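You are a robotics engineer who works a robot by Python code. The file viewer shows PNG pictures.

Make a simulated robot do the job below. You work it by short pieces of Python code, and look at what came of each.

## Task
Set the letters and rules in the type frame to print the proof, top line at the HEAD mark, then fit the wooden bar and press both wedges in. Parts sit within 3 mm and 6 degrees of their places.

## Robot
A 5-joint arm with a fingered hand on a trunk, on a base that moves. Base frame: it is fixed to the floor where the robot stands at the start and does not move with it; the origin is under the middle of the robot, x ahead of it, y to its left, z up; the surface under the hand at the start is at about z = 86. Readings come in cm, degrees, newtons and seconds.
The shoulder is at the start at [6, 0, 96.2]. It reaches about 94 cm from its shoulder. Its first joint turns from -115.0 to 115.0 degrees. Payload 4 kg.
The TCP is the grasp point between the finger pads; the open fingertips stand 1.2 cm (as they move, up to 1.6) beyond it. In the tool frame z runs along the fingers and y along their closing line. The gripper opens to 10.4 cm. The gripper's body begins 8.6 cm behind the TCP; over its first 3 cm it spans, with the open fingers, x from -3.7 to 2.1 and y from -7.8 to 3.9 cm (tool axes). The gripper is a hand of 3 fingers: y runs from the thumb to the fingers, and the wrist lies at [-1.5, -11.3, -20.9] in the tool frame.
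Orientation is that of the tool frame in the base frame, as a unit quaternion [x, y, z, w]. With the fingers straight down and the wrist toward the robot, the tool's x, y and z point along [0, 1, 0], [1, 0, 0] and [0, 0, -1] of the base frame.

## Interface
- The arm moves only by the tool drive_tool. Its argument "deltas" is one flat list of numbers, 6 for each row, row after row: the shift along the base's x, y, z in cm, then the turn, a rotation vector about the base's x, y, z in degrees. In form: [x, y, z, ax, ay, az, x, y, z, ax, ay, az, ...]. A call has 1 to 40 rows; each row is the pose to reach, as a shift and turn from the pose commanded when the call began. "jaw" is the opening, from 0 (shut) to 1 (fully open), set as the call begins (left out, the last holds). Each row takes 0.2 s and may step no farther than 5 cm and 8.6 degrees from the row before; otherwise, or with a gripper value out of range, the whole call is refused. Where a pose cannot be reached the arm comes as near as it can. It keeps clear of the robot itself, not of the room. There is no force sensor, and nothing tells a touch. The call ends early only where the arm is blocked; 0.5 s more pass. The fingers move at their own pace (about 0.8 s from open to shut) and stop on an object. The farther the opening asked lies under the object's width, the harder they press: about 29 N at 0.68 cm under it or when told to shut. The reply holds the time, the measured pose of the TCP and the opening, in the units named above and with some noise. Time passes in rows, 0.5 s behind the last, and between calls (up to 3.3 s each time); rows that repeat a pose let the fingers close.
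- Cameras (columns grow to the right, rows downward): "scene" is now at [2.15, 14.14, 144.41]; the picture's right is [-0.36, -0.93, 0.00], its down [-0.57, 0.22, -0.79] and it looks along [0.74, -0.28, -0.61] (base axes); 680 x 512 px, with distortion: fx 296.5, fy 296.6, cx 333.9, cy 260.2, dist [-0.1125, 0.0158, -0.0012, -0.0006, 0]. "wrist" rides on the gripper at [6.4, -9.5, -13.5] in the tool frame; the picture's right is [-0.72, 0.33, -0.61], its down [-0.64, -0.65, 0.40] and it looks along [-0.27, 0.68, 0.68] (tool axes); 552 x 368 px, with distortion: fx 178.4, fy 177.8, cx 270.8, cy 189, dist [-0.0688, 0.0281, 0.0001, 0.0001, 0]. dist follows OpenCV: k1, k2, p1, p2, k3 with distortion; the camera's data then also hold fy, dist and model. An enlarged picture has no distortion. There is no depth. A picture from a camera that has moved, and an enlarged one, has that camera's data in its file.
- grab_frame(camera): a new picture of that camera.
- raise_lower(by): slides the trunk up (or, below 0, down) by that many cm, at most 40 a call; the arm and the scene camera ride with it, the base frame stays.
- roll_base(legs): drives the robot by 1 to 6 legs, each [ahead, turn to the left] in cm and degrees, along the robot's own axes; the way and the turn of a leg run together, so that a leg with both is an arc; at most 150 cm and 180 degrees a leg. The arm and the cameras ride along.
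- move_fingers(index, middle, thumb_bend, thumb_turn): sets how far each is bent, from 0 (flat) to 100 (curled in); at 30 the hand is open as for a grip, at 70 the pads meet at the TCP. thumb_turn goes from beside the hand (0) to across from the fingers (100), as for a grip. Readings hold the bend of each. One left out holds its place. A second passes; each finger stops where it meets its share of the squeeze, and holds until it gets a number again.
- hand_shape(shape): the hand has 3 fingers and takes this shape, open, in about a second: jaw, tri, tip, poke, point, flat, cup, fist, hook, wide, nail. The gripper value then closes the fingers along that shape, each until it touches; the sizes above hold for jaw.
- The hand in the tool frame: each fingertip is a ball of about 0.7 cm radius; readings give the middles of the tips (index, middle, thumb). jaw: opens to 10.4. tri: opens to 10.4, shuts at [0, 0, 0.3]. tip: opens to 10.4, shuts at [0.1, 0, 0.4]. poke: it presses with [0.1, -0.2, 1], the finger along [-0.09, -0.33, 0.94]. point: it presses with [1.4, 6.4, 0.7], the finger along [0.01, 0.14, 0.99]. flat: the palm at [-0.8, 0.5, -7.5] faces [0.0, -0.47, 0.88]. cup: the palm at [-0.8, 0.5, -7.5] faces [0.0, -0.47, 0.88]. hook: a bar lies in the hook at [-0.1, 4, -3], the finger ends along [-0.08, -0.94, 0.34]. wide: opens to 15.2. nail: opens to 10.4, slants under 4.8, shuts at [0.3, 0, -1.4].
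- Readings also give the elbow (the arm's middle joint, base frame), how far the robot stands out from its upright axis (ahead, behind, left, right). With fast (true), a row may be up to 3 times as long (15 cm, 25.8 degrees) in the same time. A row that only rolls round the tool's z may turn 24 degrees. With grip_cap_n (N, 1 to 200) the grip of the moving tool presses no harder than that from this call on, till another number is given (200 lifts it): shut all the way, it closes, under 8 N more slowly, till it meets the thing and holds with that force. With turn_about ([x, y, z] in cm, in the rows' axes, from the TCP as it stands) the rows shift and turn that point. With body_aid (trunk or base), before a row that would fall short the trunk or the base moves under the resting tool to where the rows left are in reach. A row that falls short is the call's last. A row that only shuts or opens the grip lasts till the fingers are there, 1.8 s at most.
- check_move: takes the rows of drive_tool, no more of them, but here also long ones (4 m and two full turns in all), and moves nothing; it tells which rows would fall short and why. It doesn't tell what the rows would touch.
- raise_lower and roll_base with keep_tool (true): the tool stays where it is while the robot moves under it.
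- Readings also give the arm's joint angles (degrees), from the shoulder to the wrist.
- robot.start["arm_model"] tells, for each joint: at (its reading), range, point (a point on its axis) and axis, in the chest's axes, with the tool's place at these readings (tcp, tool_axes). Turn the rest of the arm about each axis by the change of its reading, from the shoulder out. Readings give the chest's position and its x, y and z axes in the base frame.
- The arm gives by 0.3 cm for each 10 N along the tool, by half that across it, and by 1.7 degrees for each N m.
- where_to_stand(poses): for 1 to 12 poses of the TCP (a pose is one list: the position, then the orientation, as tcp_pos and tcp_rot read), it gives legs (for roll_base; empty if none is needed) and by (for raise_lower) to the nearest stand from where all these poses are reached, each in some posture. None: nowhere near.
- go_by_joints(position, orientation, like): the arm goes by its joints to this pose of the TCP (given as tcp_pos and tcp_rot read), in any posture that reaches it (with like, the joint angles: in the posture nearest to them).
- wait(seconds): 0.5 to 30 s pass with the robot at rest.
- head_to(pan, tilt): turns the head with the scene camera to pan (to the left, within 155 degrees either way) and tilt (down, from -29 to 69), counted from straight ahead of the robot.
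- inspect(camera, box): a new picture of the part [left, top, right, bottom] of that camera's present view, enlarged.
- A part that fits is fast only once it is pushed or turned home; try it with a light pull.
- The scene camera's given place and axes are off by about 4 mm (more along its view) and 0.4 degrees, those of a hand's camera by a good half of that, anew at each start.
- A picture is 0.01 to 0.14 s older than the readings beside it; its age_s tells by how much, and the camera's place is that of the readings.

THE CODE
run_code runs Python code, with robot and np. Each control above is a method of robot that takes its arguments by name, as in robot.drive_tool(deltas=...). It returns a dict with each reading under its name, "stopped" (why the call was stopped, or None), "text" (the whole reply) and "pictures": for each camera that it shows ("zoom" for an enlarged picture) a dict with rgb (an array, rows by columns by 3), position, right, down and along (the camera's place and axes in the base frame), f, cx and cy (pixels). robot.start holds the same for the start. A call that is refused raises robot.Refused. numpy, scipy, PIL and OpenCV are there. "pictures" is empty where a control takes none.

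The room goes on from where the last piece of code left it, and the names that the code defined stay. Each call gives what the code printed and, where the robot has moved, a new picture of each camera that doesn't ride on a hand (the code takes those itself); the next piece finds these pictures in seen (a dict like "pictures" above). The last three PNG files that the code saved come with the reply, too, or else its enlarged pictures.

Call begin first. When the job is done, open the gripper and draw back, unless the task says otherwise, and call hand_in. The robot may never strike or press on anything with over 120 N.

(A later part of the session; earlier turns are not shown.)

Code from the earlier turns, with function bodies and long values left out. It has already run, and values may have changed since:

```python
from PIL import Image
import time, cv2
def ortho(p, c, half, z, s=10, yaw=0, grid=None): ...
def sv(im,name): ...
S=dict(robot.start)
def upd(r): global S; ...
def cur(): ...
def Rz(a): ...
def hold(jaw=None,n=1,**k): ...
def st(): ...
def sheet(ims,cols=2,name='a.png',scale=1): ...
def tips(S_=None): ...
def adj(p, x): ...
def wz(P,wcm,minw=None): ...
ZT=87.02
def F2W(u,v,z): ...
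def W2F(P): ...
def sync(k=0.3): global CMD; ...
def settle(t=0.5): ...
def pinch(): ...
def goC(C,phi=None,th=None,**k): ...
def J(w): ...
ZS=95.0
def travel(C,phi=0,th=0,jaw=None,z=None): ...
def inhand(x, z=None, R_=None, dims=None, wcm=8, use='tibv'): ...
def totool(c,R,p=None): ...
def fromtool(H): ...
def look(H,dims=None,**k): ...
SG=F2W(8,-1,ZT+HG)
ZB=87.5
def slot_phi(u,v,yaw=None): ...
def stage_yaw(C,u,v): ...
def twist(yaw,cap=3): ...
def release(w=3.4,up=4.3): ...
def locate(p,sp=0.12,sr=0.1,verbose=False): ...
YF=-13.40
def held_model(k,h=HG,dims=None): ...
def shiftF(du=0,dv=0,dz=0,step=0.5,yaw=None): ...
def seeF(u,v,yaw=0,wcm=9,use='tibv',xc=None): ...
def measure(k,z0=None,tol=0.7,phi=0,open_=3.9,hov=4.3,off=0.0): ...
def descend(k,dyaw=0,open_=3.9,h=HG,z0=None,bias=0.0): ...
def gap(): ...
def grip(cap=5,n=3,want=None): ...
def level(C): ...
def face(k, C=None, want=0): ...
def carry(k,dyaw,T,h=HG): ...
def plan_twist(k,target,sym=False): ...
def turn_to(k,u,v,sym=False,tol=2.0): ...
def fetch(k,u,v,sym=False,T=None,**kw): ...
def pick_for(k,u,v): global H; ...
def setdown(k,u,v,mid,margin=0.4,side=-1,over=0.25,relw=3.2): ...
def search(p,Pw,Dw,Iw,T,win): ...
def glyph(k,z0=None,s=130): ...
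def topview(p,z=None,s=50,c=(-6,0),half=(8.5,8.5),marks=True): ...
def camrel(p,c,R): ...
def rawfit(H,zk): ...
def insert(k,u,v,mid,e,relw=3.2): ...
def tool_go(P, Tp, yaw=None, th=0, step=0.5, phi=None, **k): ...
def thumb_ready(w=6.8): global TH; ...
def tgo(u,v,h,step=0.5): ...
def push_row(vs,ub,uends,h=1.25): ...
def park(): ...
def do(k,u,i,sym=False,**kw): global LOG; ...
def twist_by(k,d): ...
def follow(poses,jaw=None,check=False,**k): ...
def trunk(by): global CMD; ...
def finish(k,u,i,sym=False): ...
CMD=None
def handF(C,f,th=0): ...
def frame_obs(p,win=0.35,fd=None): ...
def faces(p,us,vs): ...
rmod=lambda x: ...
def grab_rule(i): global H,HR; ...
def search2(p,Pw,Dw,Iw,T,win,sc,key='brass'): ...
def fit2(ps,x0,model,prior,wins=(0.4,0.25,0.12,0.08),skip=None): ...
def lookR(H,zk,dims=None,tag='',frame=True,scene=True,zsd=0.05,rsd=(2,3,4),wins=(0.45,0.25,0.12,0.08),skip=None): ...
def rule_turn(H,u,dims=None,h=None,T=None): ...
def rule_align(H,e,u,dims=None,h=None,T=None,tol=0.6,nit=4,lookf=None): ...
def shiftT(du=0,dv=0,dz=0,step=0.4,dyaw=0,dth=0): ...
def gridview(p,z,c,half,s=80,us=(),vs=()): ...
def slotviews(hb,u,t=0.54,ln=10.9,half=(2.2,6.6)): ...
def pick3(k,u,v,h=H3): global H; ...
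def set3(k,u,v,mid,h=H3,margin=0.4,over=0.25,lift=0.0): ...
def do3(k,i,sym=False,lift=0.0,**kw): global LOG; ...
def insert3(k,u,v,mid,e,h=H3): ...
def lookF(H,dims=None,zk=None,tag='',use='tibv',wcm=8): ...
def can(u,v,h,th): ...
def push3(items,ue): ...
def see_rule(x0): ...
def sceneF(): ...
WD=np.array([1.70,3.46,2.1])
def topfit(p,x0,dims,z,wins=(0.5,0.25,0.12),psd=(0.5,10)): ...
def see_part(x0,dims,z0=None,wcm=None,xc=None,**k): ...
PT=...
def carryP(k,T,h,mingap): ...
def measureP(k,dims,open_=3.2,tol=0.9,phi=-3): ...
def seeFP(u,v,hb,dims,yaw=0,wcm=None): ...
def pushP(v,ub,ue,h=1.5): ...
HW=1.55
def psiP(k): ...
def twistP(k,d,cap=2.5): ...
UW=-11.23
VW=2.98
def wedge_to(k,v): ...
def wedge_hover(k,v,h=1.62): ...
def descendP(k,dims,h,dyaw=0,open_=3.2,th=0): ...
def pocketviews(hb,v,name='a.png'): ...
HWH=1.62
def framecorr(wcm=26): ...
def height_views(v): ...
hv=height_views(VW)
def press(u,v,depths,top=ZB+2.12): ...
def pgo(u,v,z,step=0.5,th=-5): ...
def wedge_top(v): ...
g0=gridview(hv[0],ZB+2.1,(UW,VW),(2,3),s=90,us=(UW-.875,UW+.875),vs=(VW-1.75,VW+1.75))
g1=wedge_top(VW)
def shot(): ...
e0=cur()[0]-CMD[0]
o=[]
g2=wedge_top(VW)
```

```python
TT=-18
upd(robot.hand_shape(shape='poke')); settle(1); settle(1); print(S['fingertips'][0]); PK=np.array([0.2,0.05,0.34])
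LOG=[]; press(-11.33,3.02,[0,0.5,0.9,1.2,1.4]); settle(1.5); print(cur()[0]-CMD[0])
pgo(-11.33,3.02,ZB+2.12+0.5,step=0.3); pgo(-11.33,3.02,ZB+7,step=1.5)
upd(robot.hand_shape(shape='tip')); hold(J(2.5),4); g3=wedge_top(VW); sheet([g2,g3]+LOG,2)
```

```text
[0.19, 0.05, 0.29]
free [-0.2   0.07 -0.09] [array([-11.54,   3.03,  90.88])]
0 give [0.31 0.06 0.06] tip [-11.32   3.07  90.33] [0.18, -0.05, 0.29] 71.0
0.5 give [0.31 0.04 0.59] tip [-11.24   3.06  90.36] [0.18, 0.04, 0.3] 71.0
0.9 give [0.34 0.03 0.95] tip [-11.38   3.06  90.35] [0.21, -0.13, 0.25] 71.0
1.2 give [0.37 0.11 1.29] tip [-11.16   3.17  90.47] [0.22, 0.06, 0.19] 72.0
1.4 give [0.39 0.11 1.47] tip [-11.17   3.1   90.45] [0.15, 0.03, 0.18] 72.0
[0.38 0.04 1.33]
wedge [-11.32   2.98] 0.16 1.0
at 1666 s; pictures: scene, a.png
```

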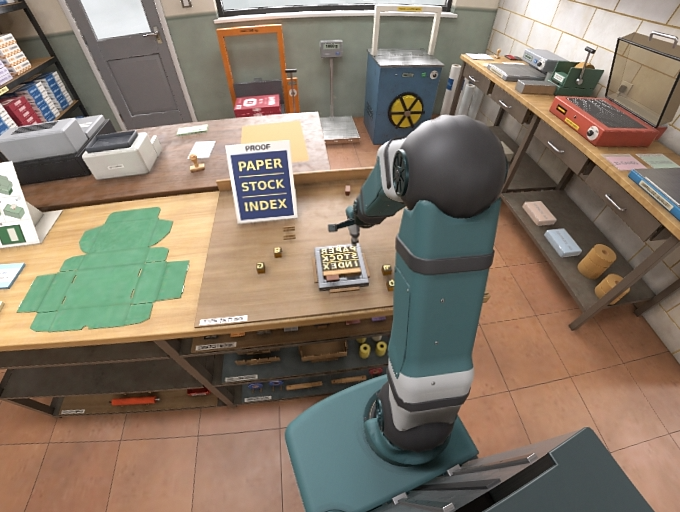

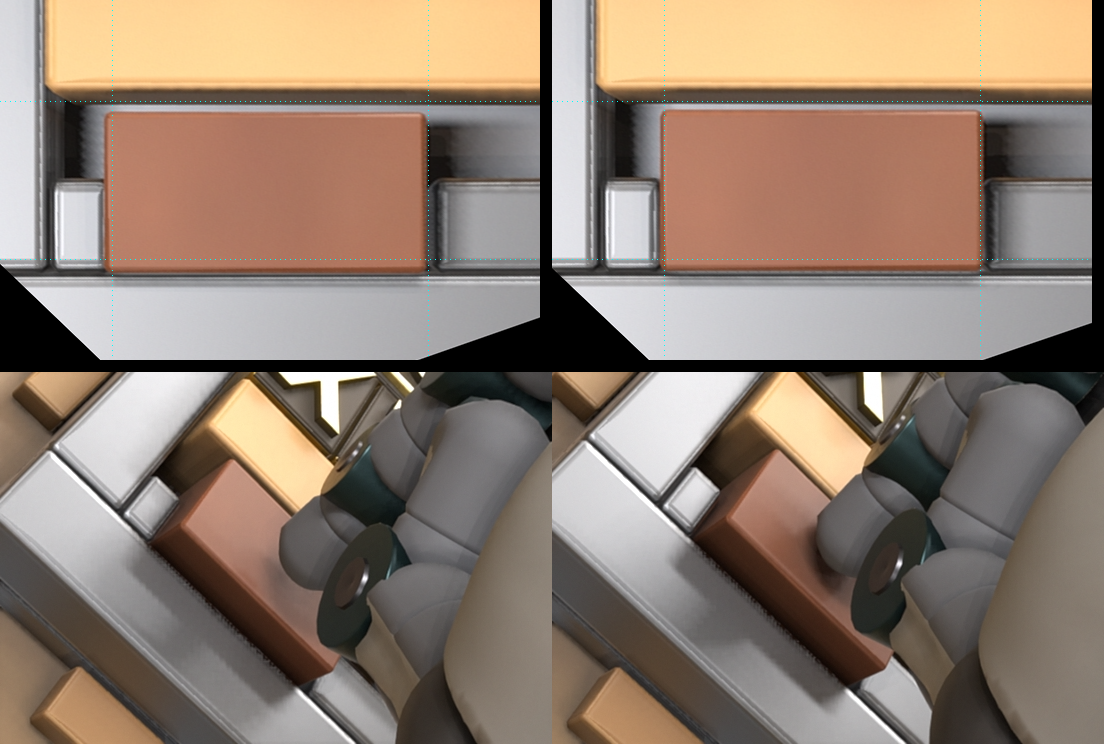

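```python
LOG=[]; x=PT['W2']; C=np.r_[x[:2],ZT+1.5]; THW=-5
travel(C+[-4,1.2,0],0,THW,jaw=J(4.9)); settle(); sync(); x1,q,im=see_part(x,WD); LOG.append(im); print(x1,q); assert q>0.6 and np.linalg.norm(x1[:2]-x[:2])<0.6
PT['W2']=x1; descendP('W2',WD,1.5,dyaw=-90,open_=4.9,th=THW); print([W2F(t) for t in tips()]); grip(5,want=3.5)
carryP('W2',SG,1.5,2.6); LOG.append(wz(pinch(),9)['rgb']); release(4.7,3.0); measureP('W2',WD,open_=4.9); print(psiP('W2')); sheet(LOG,3,scale=0.7)
```

```text
[ 85.61 -22.98  65.52] 0.9
  down [-0.21  0.06 -0.87] 0.98 phi 6.3
[array([33.12, -8.84, 88.64]), array([28.98, -9.36, 93.23]), array([26.85, -7.55, 88.17])]
  grip gap 3.23
W2 at [ 65.81 -10.95  69.66] 1.0
81.4714478697415
at 1684 s; pictures: scene, a.png
```

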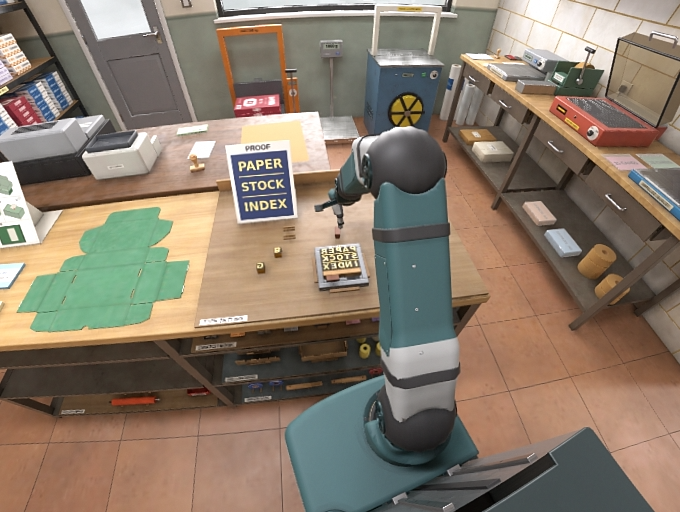

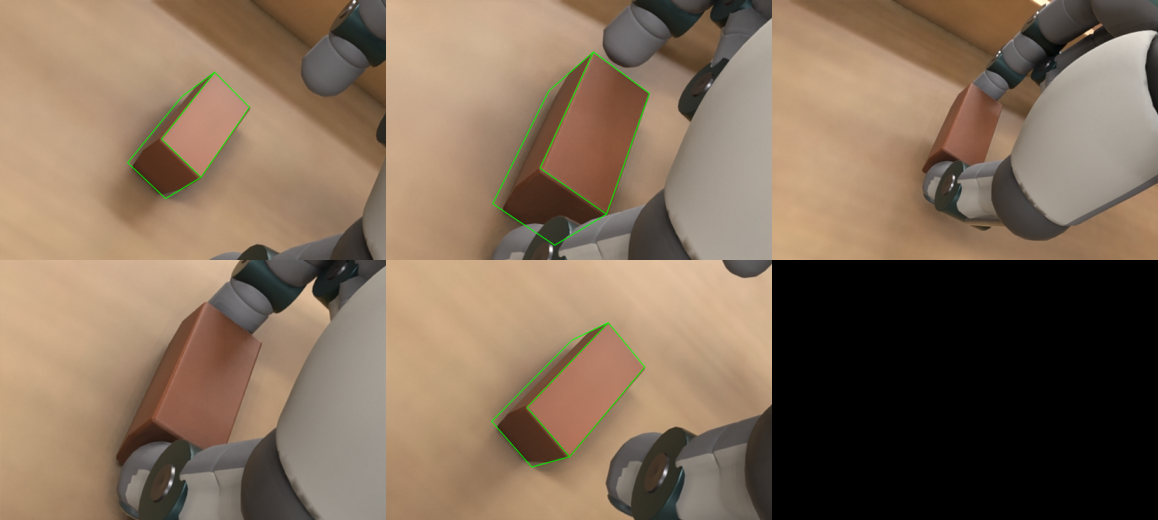

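```python
LOG=[]
for it in range(5):
    ps=psiP('W2'); print('psi',round(ps,1))
    if ps<49: break
    d=max(-12 if ps>58 else -9,46.5-ps); descendP('W2',WD,HW,dyaw=-90,open_=4.9); grip(3,want=3.5); twistP('W2',d); release(4.6,3.0); measureP('W2',WD,open_=4.9)
wedge_to('W2',-VW); r=wedge_hover('W2',-VW); sheet(LOG[-6:],3,'b.png',scale=0.6); pocketviews(2.4,-VW)
```

```text
psi 81.5
  down [ 0.01 -0.13 -0.43] 0.98 phi 6.0
  grip gap 3.22
W2 at [ 65.86 -10.88  58.7 ] 1.0
psi 70.4
  down [-0.03 -0.05  1.23] 0.7 phi 14.4
  grip gap 3.33
W2 at [ 65.83 -10.7   47.85] 1.0
psi 59.4
  down [ 0.09  0.05 -0.8 ] 0.87 phi 24.4
  grip gap 3.44
W2 at [ 65.84 -10.48  35.77] 1.0
psi 47.1
 to turn -46.5
  grip gap 1.46
W2 at [ 65.84 -10.36 -11.23] 0.92
 to turn 0.6
  down [-0.07  0.02 -0.07] 0.87 phi -0.0
  grip gap 1.42
lifted [-0.27  0.07  2.22] 0.5666666666666667 1.42
  part uv,yaw [-11.34  -2.75   1.46] 0.48 cam [-0.06  0.1  -0.14] [45, 0, 45, 13] pinch [-11.01  -2.97  91.54]
[-0.07  0.12 -0.16 -0.02 -0.   -0.03] [45, 0, 46, 15] [-20.36   3.24 104.73]
at 1745 s; pictures: scene, b.png, a.png
```

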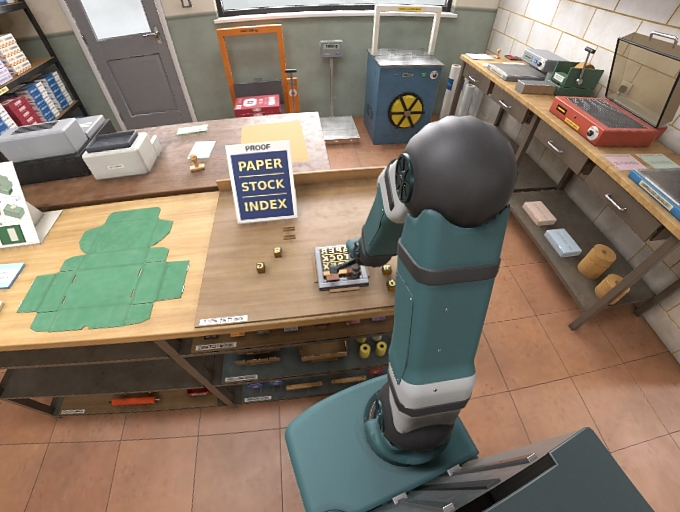

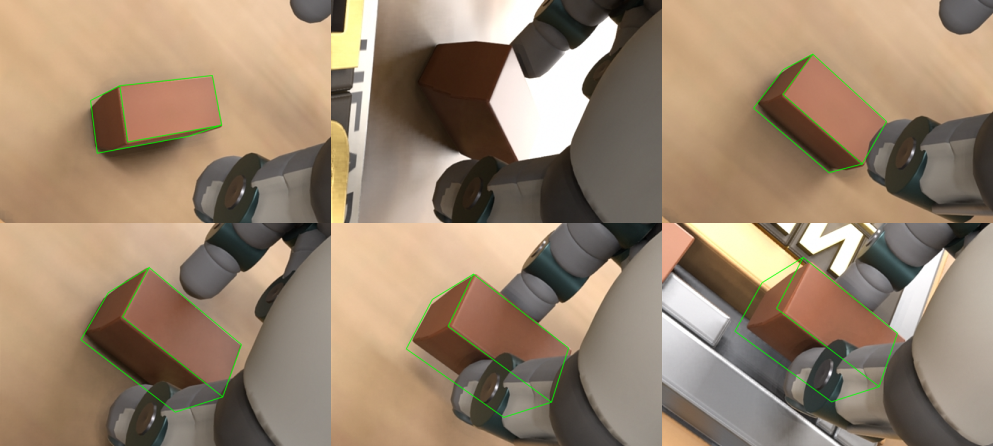

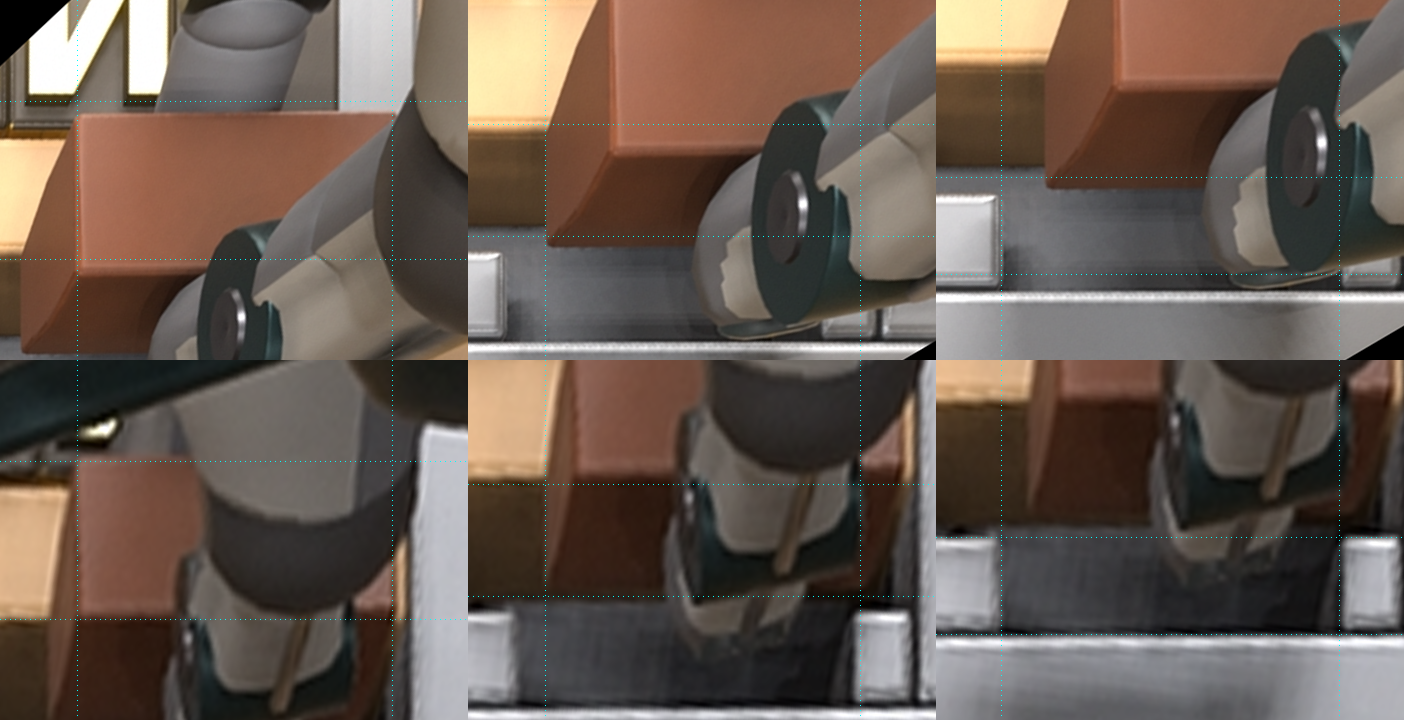

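```python
shiftT(dz=ZB+HWH+1.5-pinch()[2],step=0.3); settle(); pocketviews(1.5,-VW,'b.png')
shiftT(dz=ZB+HWH+1.0-pinch()[2],step=0.2); settle(); pocketviews(1.0,-VW); print([W2F(t) for t in tips()],gap())
im=np.array(Image.open('a.png')); sv(cv2.resize(im,None,fx=0.75,fy=0.75,interpolation=cv2.INTER_AREA),'a.png'); import os; os.remove('b.png')
```

```text
[ 0.15  0.44 -0.87 -0.02  0.01  0.  ] [47, 0, 47, 3] [-21.06   3.07 104.33]
[ 0.19  0.52 -1.09 -0.02  0.01  0.  ] [45, 0, 48, 3] [-21.3    3.05 104.18]
[array([-9.86, -3.05, 90.44]), array([-11.31,  -3.86,  96.55]), array([-12.62,  -3.06,  90.44])] 1.3599999999999999
at 1748 s; pictures: scene, a.png
```

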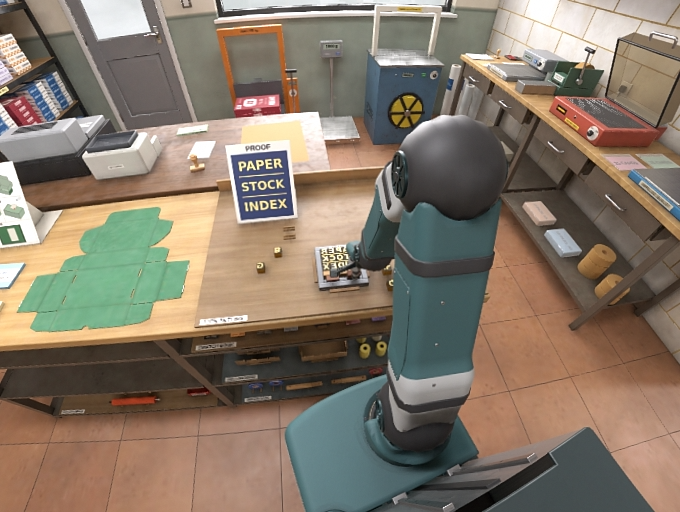

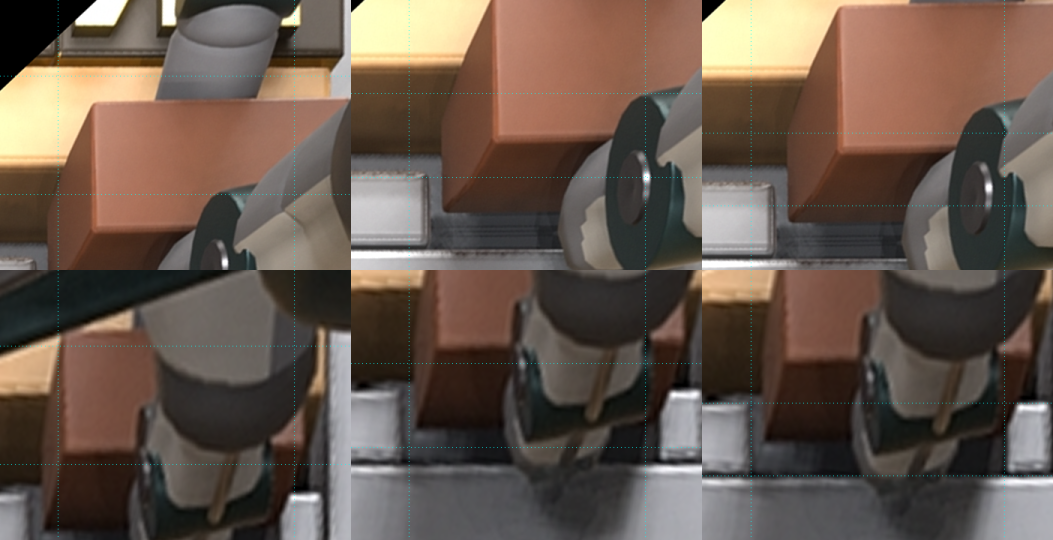

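```python
def framecorr(wcm=26):
    p=wz(F2W(-4,0,88.5),wcm); x,n=locate(p,sp=0.07,sr=0.05)
    if np.abs(x[:3]).max()>0.3: x=np.zeros(6); n=[0,0,0,0]
    return x,n,p
shiftT(du=-0.1,dv=0.08); shiftT(dz=-0.2,step=0.1); settle(); pocketviews(0.95,-VW); print([W2F(t) for t in tips()],gap(),cur()[0]-CMD[0])
```

```text
[-0.05  0.17  0.   -0.01 -0.01  0.  ] [42, 0, 45, 0] [-20.42   3.26 103.47]
[array([-9.7 , -2.92, 90.35]), array([-11.31,  -3.72,  96.41]), array([-12.53,  -2.96,  90.44])] 1.4300000000000002 [ 0.15 -0.08  0.44]
at 1750 s; pictures: scene, a.png
```

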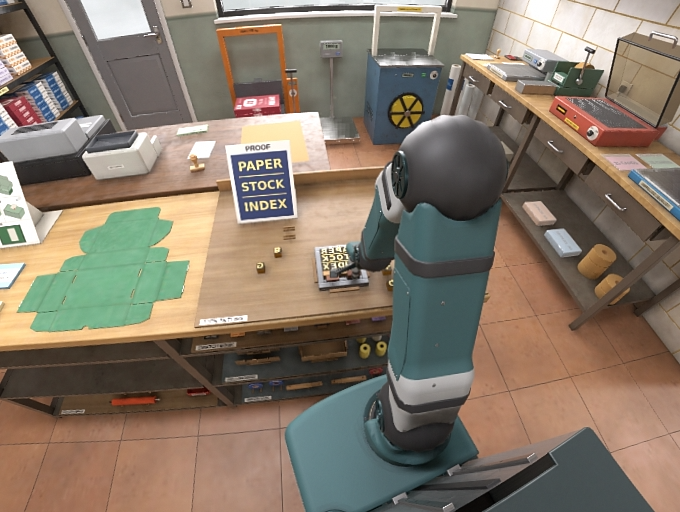

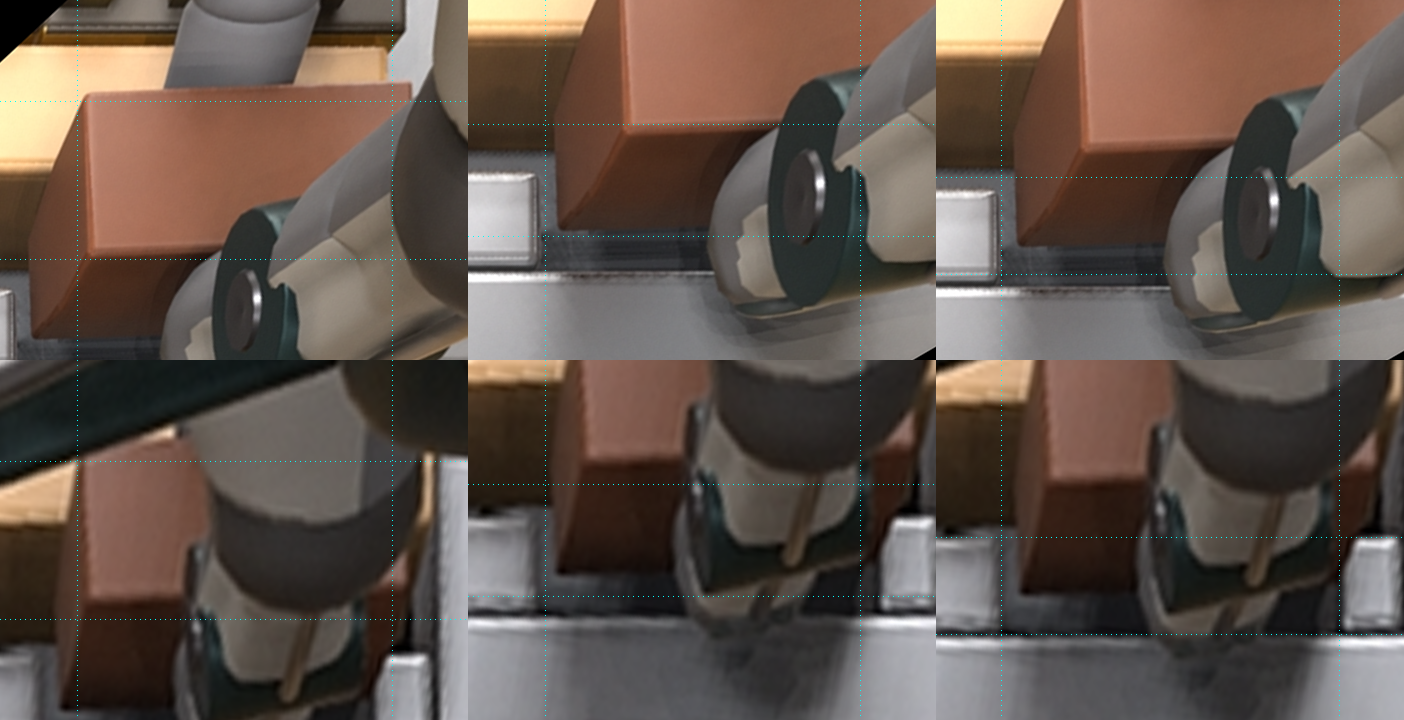

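```python
shiftT(dz=0.42,step=0.15); settle(); print(cur()[0]-CMD[0],[W2F(t) for t in tips()[[0,2]]]); shiftT(dv=0.05,du=-0.03); settle(); print(cur()[0]-CMD[0],[W2F(t) for t in tips()[[0,2]]]); pocketviews(1.3,-VW)
```

```text
[-0.03 -0.08  0.12] [array([-9.78, -2.99, 90.34]), array([-12.65,  -2.89,  90.55])]
[0.03 0.04 0.06] [array([-9.82, -2.77, 90.26]), array([-12.62,  -2.78,  90.59])]
[ 0.02  0.15  0.02 -0.    0.01 -0.07] [43, 0, 47, 0] [-20.65   3.35 103.65]
at 1752 s; pictures: scene, a.png
```

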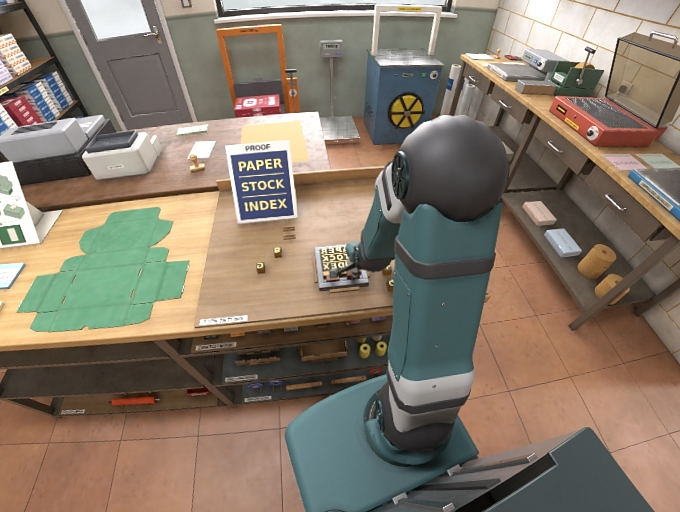

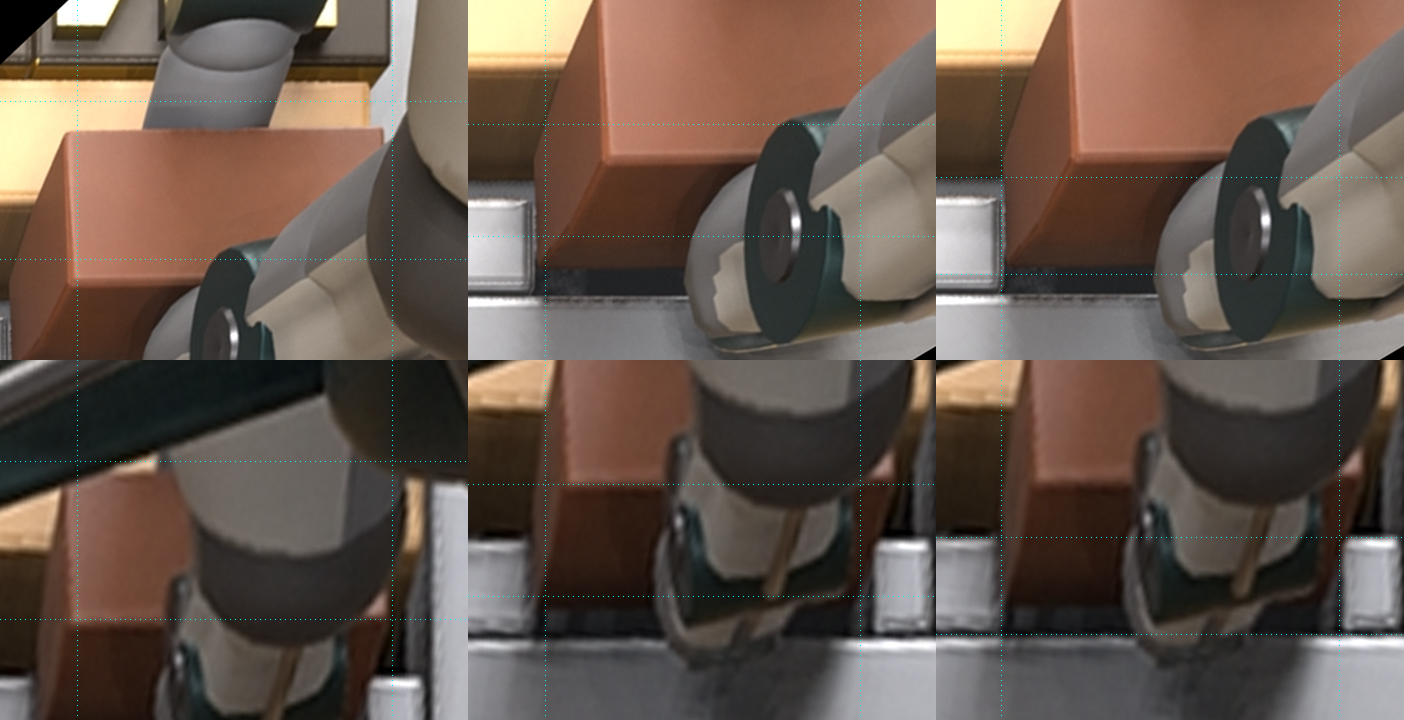

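```python
shiftT(dv=-0.1,du=0.05); settle(); pocketviews(1.3,-VW,'b.png')
ps_,_,_=sceneF()
hold(J(2.5),4,grip_cap_n=10); settle(); goC(pinch()+[0,0,3.0],step=0.6); settle()
g4=wedge_top(-VW); g5=wedge_top(VW); park(); p,x,n=sceneF(); sheet([g5,g4,gridview(p,ZB+2.1,(UW,0),(2,6),s=90,us=(UW-.875,UW+.875))],3)
```

```text
[-0.07  0.11  0.01 -0.   -0.01 -0.01] [41, 0, 46, 0] [-20.45   3.3  103.59]
wedge [-11.34  -3.07] -0.3 1.0
wedge [-11.33   2.99] 0.23 1.0
at 1764 s; pictures: scene, b.png
```

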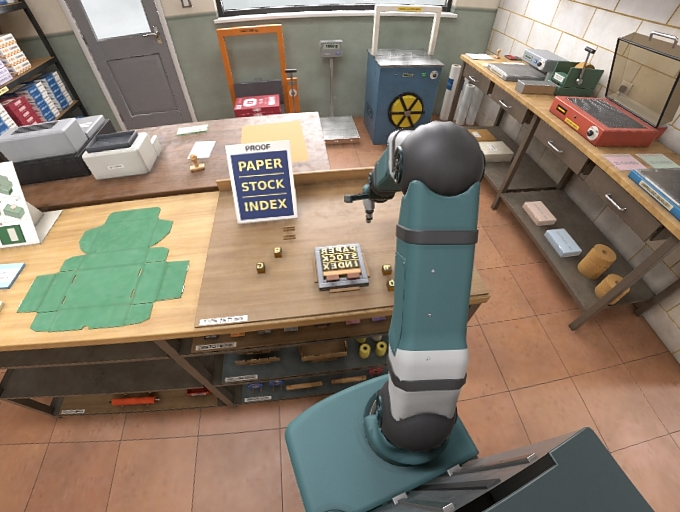

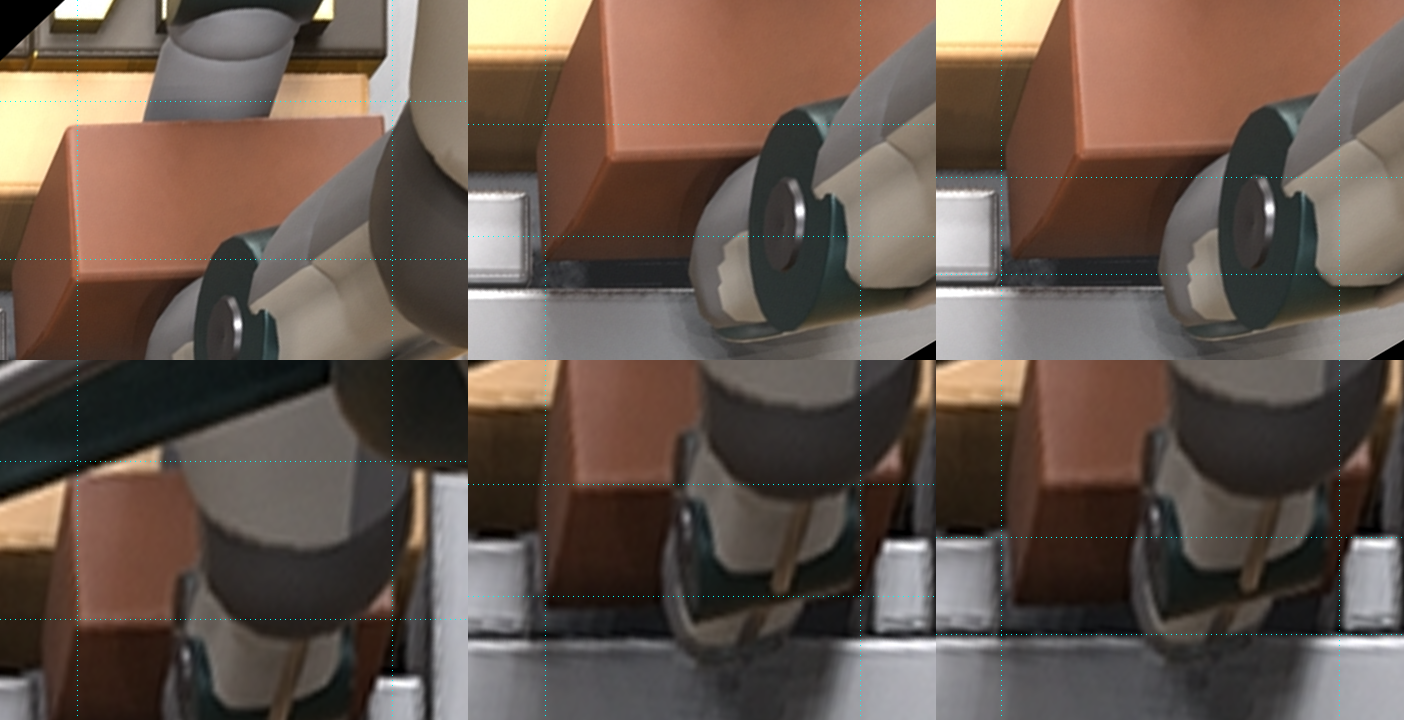

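```python
upd(robot.hand_shape(shape='poke')); settle(1); settle(1)
LOG=[]; press(-11.33,-3.03,[0,0.5,0.9,1.2]); settle(1.5)
pgo(-11.33,-3.03,ZB+2.12+0.5,step=0.3); pgo(-11.33,-3.03,ZB+7,step=1.5)
upd(robot.hand_shape(shape='tip')); hold(J(2.5),4); g6=wedge_top(-VW); park(); p,x,n=sceneF()
sheet([g4,g6],2,'c.png'); sv(gridview(p,ZB+2.1,(-6,0),(8.3,7.5),s=60,us=(0,UW-.875,UW+.875),vs=(5.6,-5.6)),'d.png')
```

```text
free [ 0.06  0.05 -0.07] [array([-11.32,  -2.93,  90.86])]
0 give [ 0.03 -0.07  0.09] tip [-11.31  -2.97  90.41] [0.27, 0.0, 0.26] 71.0
0.5 give [0.09 0.09 0.63] tip [-11.33  -2.86  90.58] [0.21, -0.07, 0.12] 71.0
0.9 give [0.07 0.03 0.95] tip [-11.52  -2.88  90.42] [0.26, -0.25, 0.19] 71.0
1.2 give [0.05 0.04 1.26] tip [-11.38  -2.93  90.46] [0.2, -0.09, 0.17] 72.0
wedge [-11.32  -3.04] -0.13 1.0
at 1791 s; pictures: scene, c.png, d.png
```

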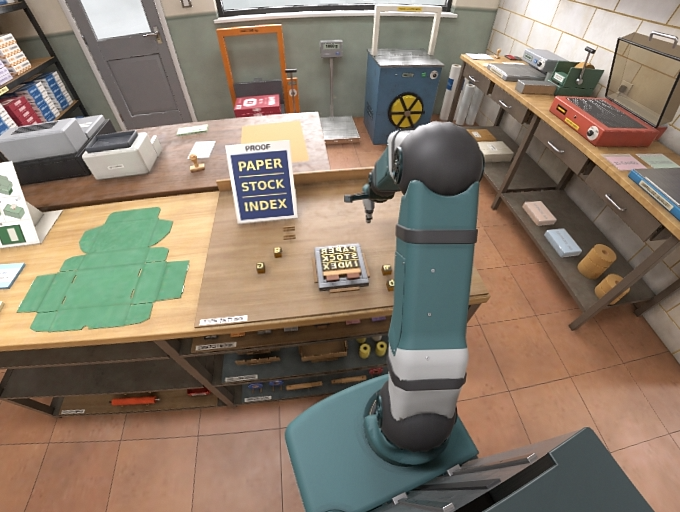

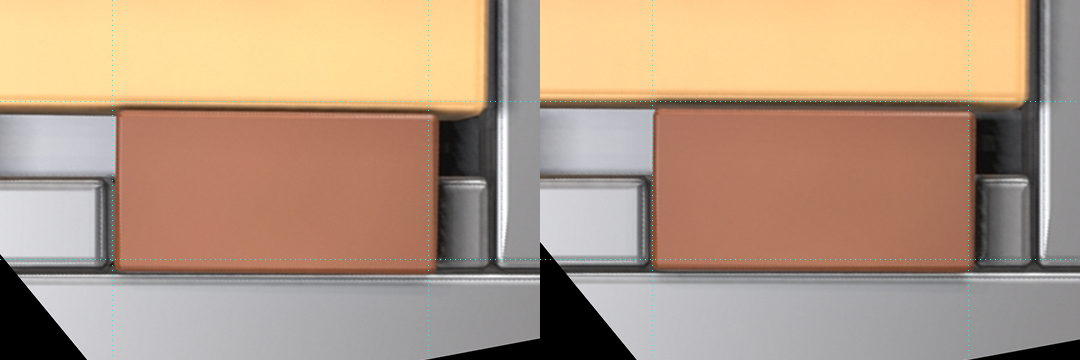

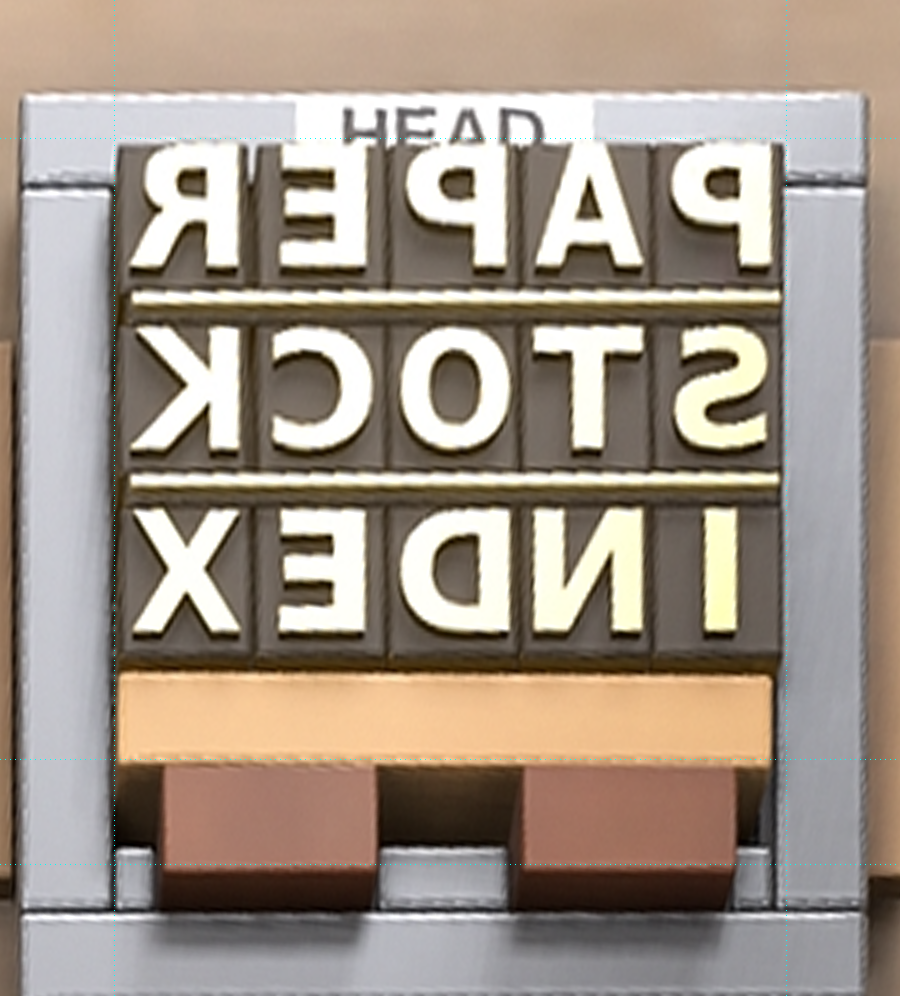

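```python
def overview():
    P=F2W(3.2,-6.8,100); travel(P,0,0,jaw=J(0.3),z=P[2]); settle(); sync(); p=wz(F2W(-6,0,89),20); xc,n,_=framecorr(); p=adj(p,xc); print(W2F(p['position']),xc,n); return p
po=overview()
im=gridview(po,ZB+2.1,(-6,0),(8,7.5),s=80,us=(0,-12.27),vs=(5.6,-5.6)); sv(im,'a.png')
```

```text
[ -5.42   0.14 113.16] [ 0.02  0.19  0.11  0.    0.01 -0.  ] [50, 0, 25, 33]
at 1793 s; pictures: scene, a.png
```

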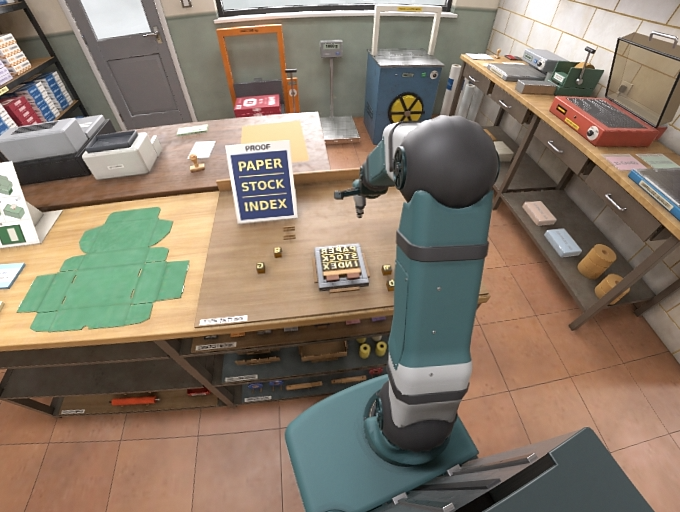

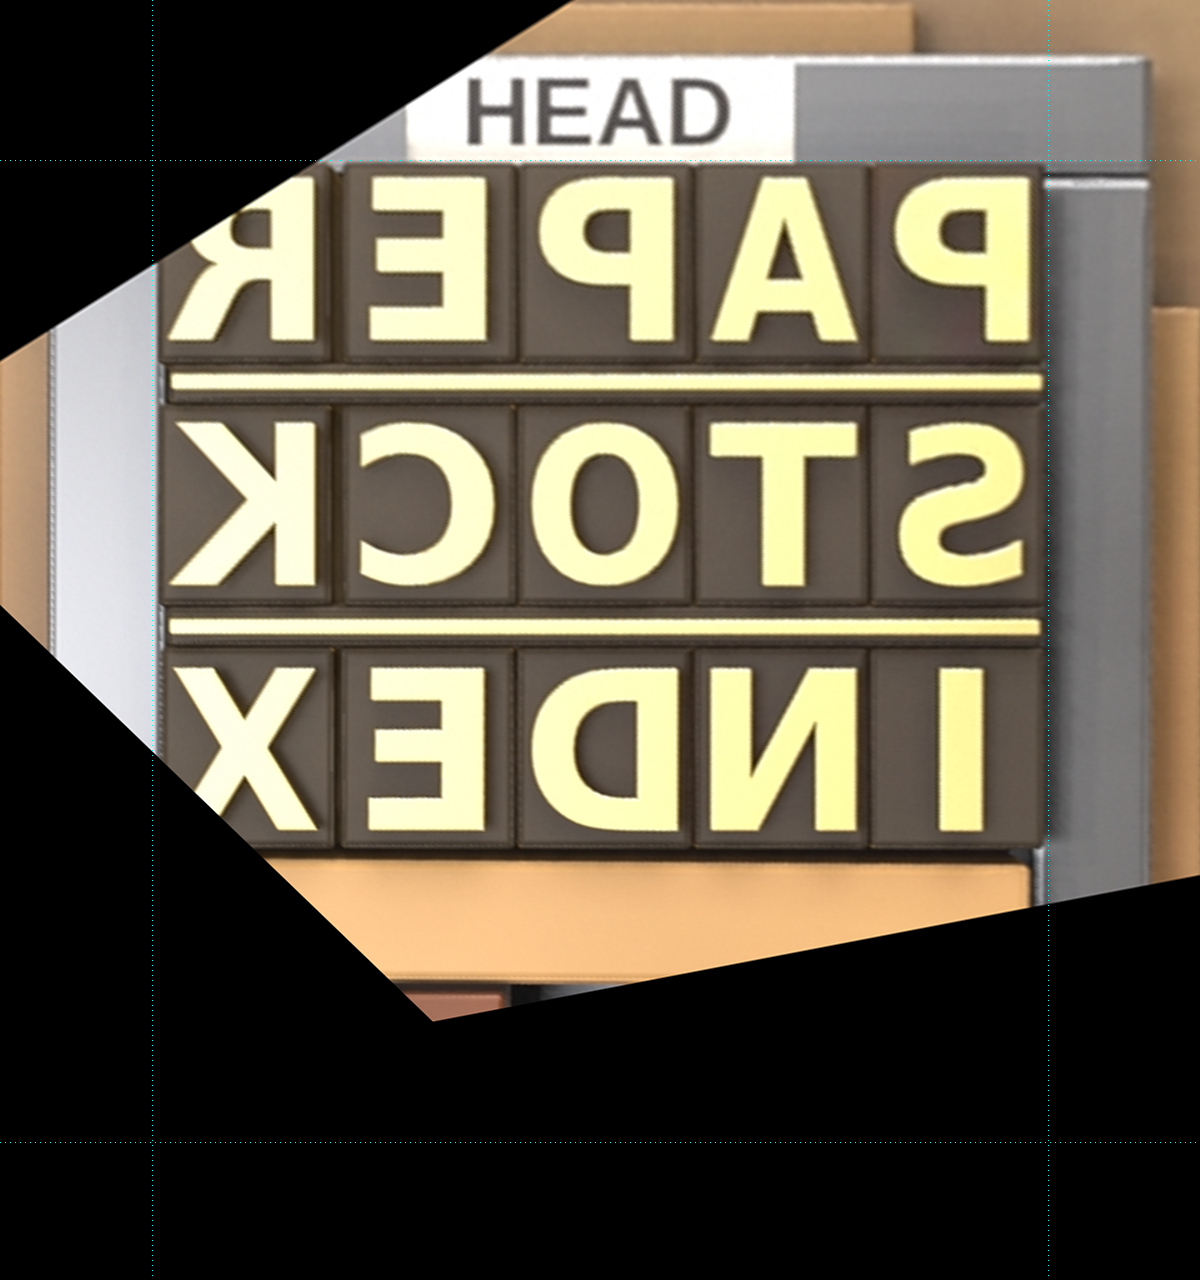

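```python
NAMES=['R','E1','P1','A','P2','K','C','O','T','S','X','E2','D','N','I']; CEN={k:(-1.26-3.05*(i//5),[4.38,2.12,-0.08,-2.28,-4.48][i%5]) for i,k in enumerate(NAMES)}
def form_state():
    p,x,n=sceneF(); o={}
    for k,(u,v) in CEN.items():
        im=ortho(p,F2W(u-0.08,v,0),(1.27,1.08),ZB+2.28,s=60,yaw=YF).astype(float); m=np.clip((im[...,1]-150)/60,0,1); yy,xx=np.mgrid[:m.shape[0],:m.shape[1]]
        o[k]=np.array([-(m*yy).sum()/m.sum()/60,-(m*xx).sum()/m.sum()/60])
    return o,p
park(); F0,p=form_state()
def drag(k,pt,du,depth=0.1,dv=0):
    top=ZB+2.29; u,v=pt
    pgo(u,v,top+1.5,step=1.5); settle(); sync(0.4); pgo(u,v,top+0.4,step=0.5); settle(); e0=cur()[0]-CMD[0]
    pgo(u,v,top-depth,step=0.15); e1=cur()[0]-CMD[0]-e0; pgo(u+du,v+dv,top-depth,step=0.06); e2=cur()[0]-CMD[0]-e0
    pgo(u+du*0.75,v+dv*0.75,top+0.25,step=0.12); pgo(u+du*0.75,v+dv*0.75,top+1.5,step=0.6); print(k,'give',e1,e2)
def show_state():
    c=pinch(); goC([c[0],c[1],ZS+1],0,0,step=2); travel(F2W(6,-10,0),z=ZS+1); settle(); sync(); F,p=form_state()
    print({k:np.round(F[k]-F0[k],2).tolist() for k in F if np.abs(F[k]-F0[k]).max()>0.025 or k in NAMES[10:]}); return p
upd(robot.hand_shape(shape='poke')); settle(1); settle(1); travel(F2W(-6.6,2.1,0))
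drag('E2',(-6.6,2.1),-0.22); p=show_state(); sv(gridview(p,ZB+2.1,(-8,0),(4.5,7),s=60),'a.png')
```

```text
E2 give [ 0.01 -0.09  0.22] [-0.04 -0.04  0.32]
{'X': [-0.0, 0.0], 'E2': [-0.01, 0.0], 'D': [-0.0, 0.0], 'N': [0.0, 0.0], 'I': [-0.0, 0.0]}
at 1812 s; pictures: scene, a.png
```

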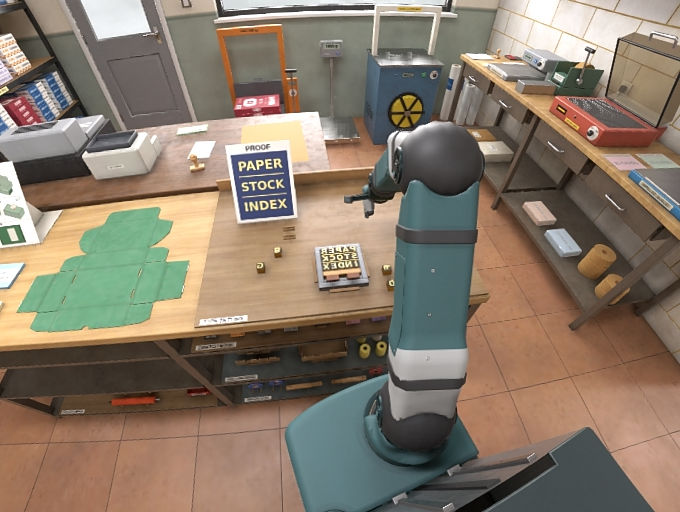

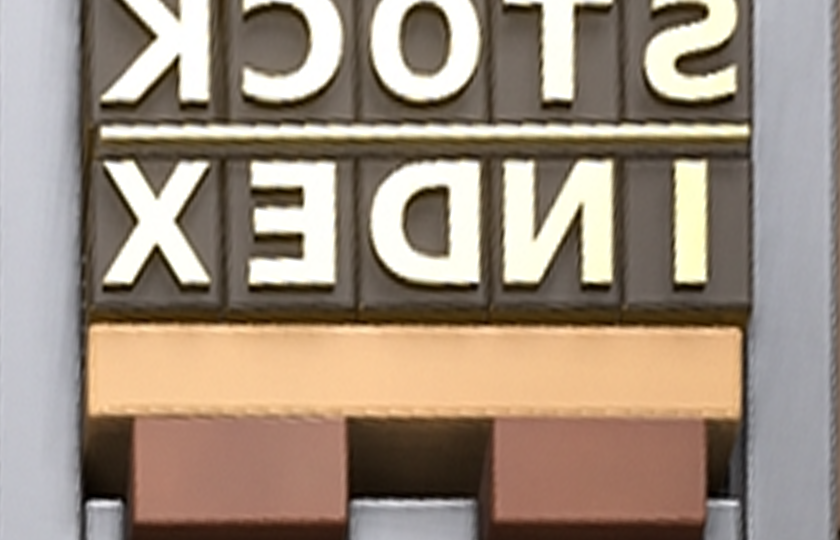

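```python
r=robot.wait(seconds=0.5)
print(r['text'])
```

```text
t: 1812.9
tcp_pos: [61.91, -19.55, 96.3]
tcp_rot: [0.823, 0.568, 0.0, 0.0]
grip_width: 0.0
shape: poke
bend: [71.0, 93.0, 100.0, 100.0]
fingertips: [[0.29, -0.1, 0.27], [-0.92, -0.38, -4.65], [0.5, -0.39, -4.15]]
joint angles: [20.8, 29.0, 0.0, 105.0, 0.0, 9.1, 0.1]
elbow: [24.56, -7.09, 138.97]
trunk travel left (down, up): [-62.4, 36.6]
robot x, y, heading: [0.01, -0.3, 0.2]
stands out: [66.3, 28.6, 32.6, 32.6]
chest position: [-0.06, -0.06, 111.13]
chest axes: [[1.0, 0.0, 0.0], [0.0, 1.0, 0.0], [0.0, 0.0, 1.0]]
head pan, tilt: [-21.0, 50.1]
at 1813 s; pictures: scene
```

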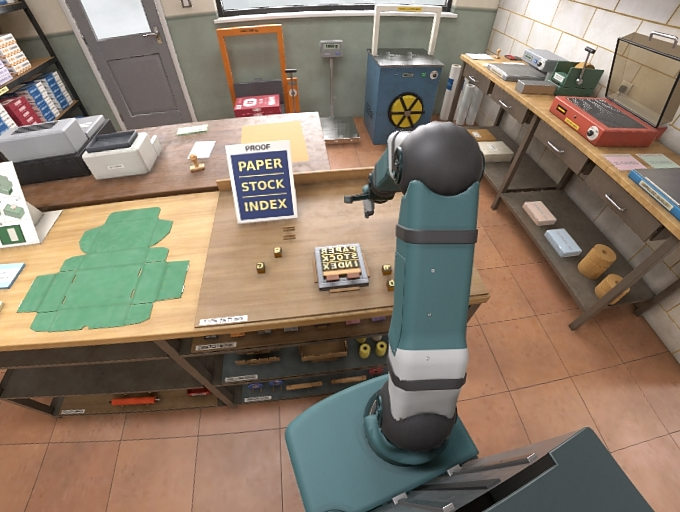

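```python
from PIL import Image
r1=robot.inspect(camera='scene', box=[300,232,385,300])
Image.fromarray(r1['pictures']['zoom']['rgb']).save('f1.png')
r2=robot.inspect(camera='scene', box=[205,130,405,300])
Image.fromarray(r2['pictures']['zoom']['rgb']).save('f2.png')
p,x,n=sceneF(); print(x,n)
sv(gridview(p,ZB+2.29,(-3,0),(12,10),s=40),'f3.png')
```

```text
[ 0.01  0.01  0.   -0.01  0.    0.01] [50, 0, 0, 43]
at 1813 s; pictures: f1.png, f2.png, f3.png
```

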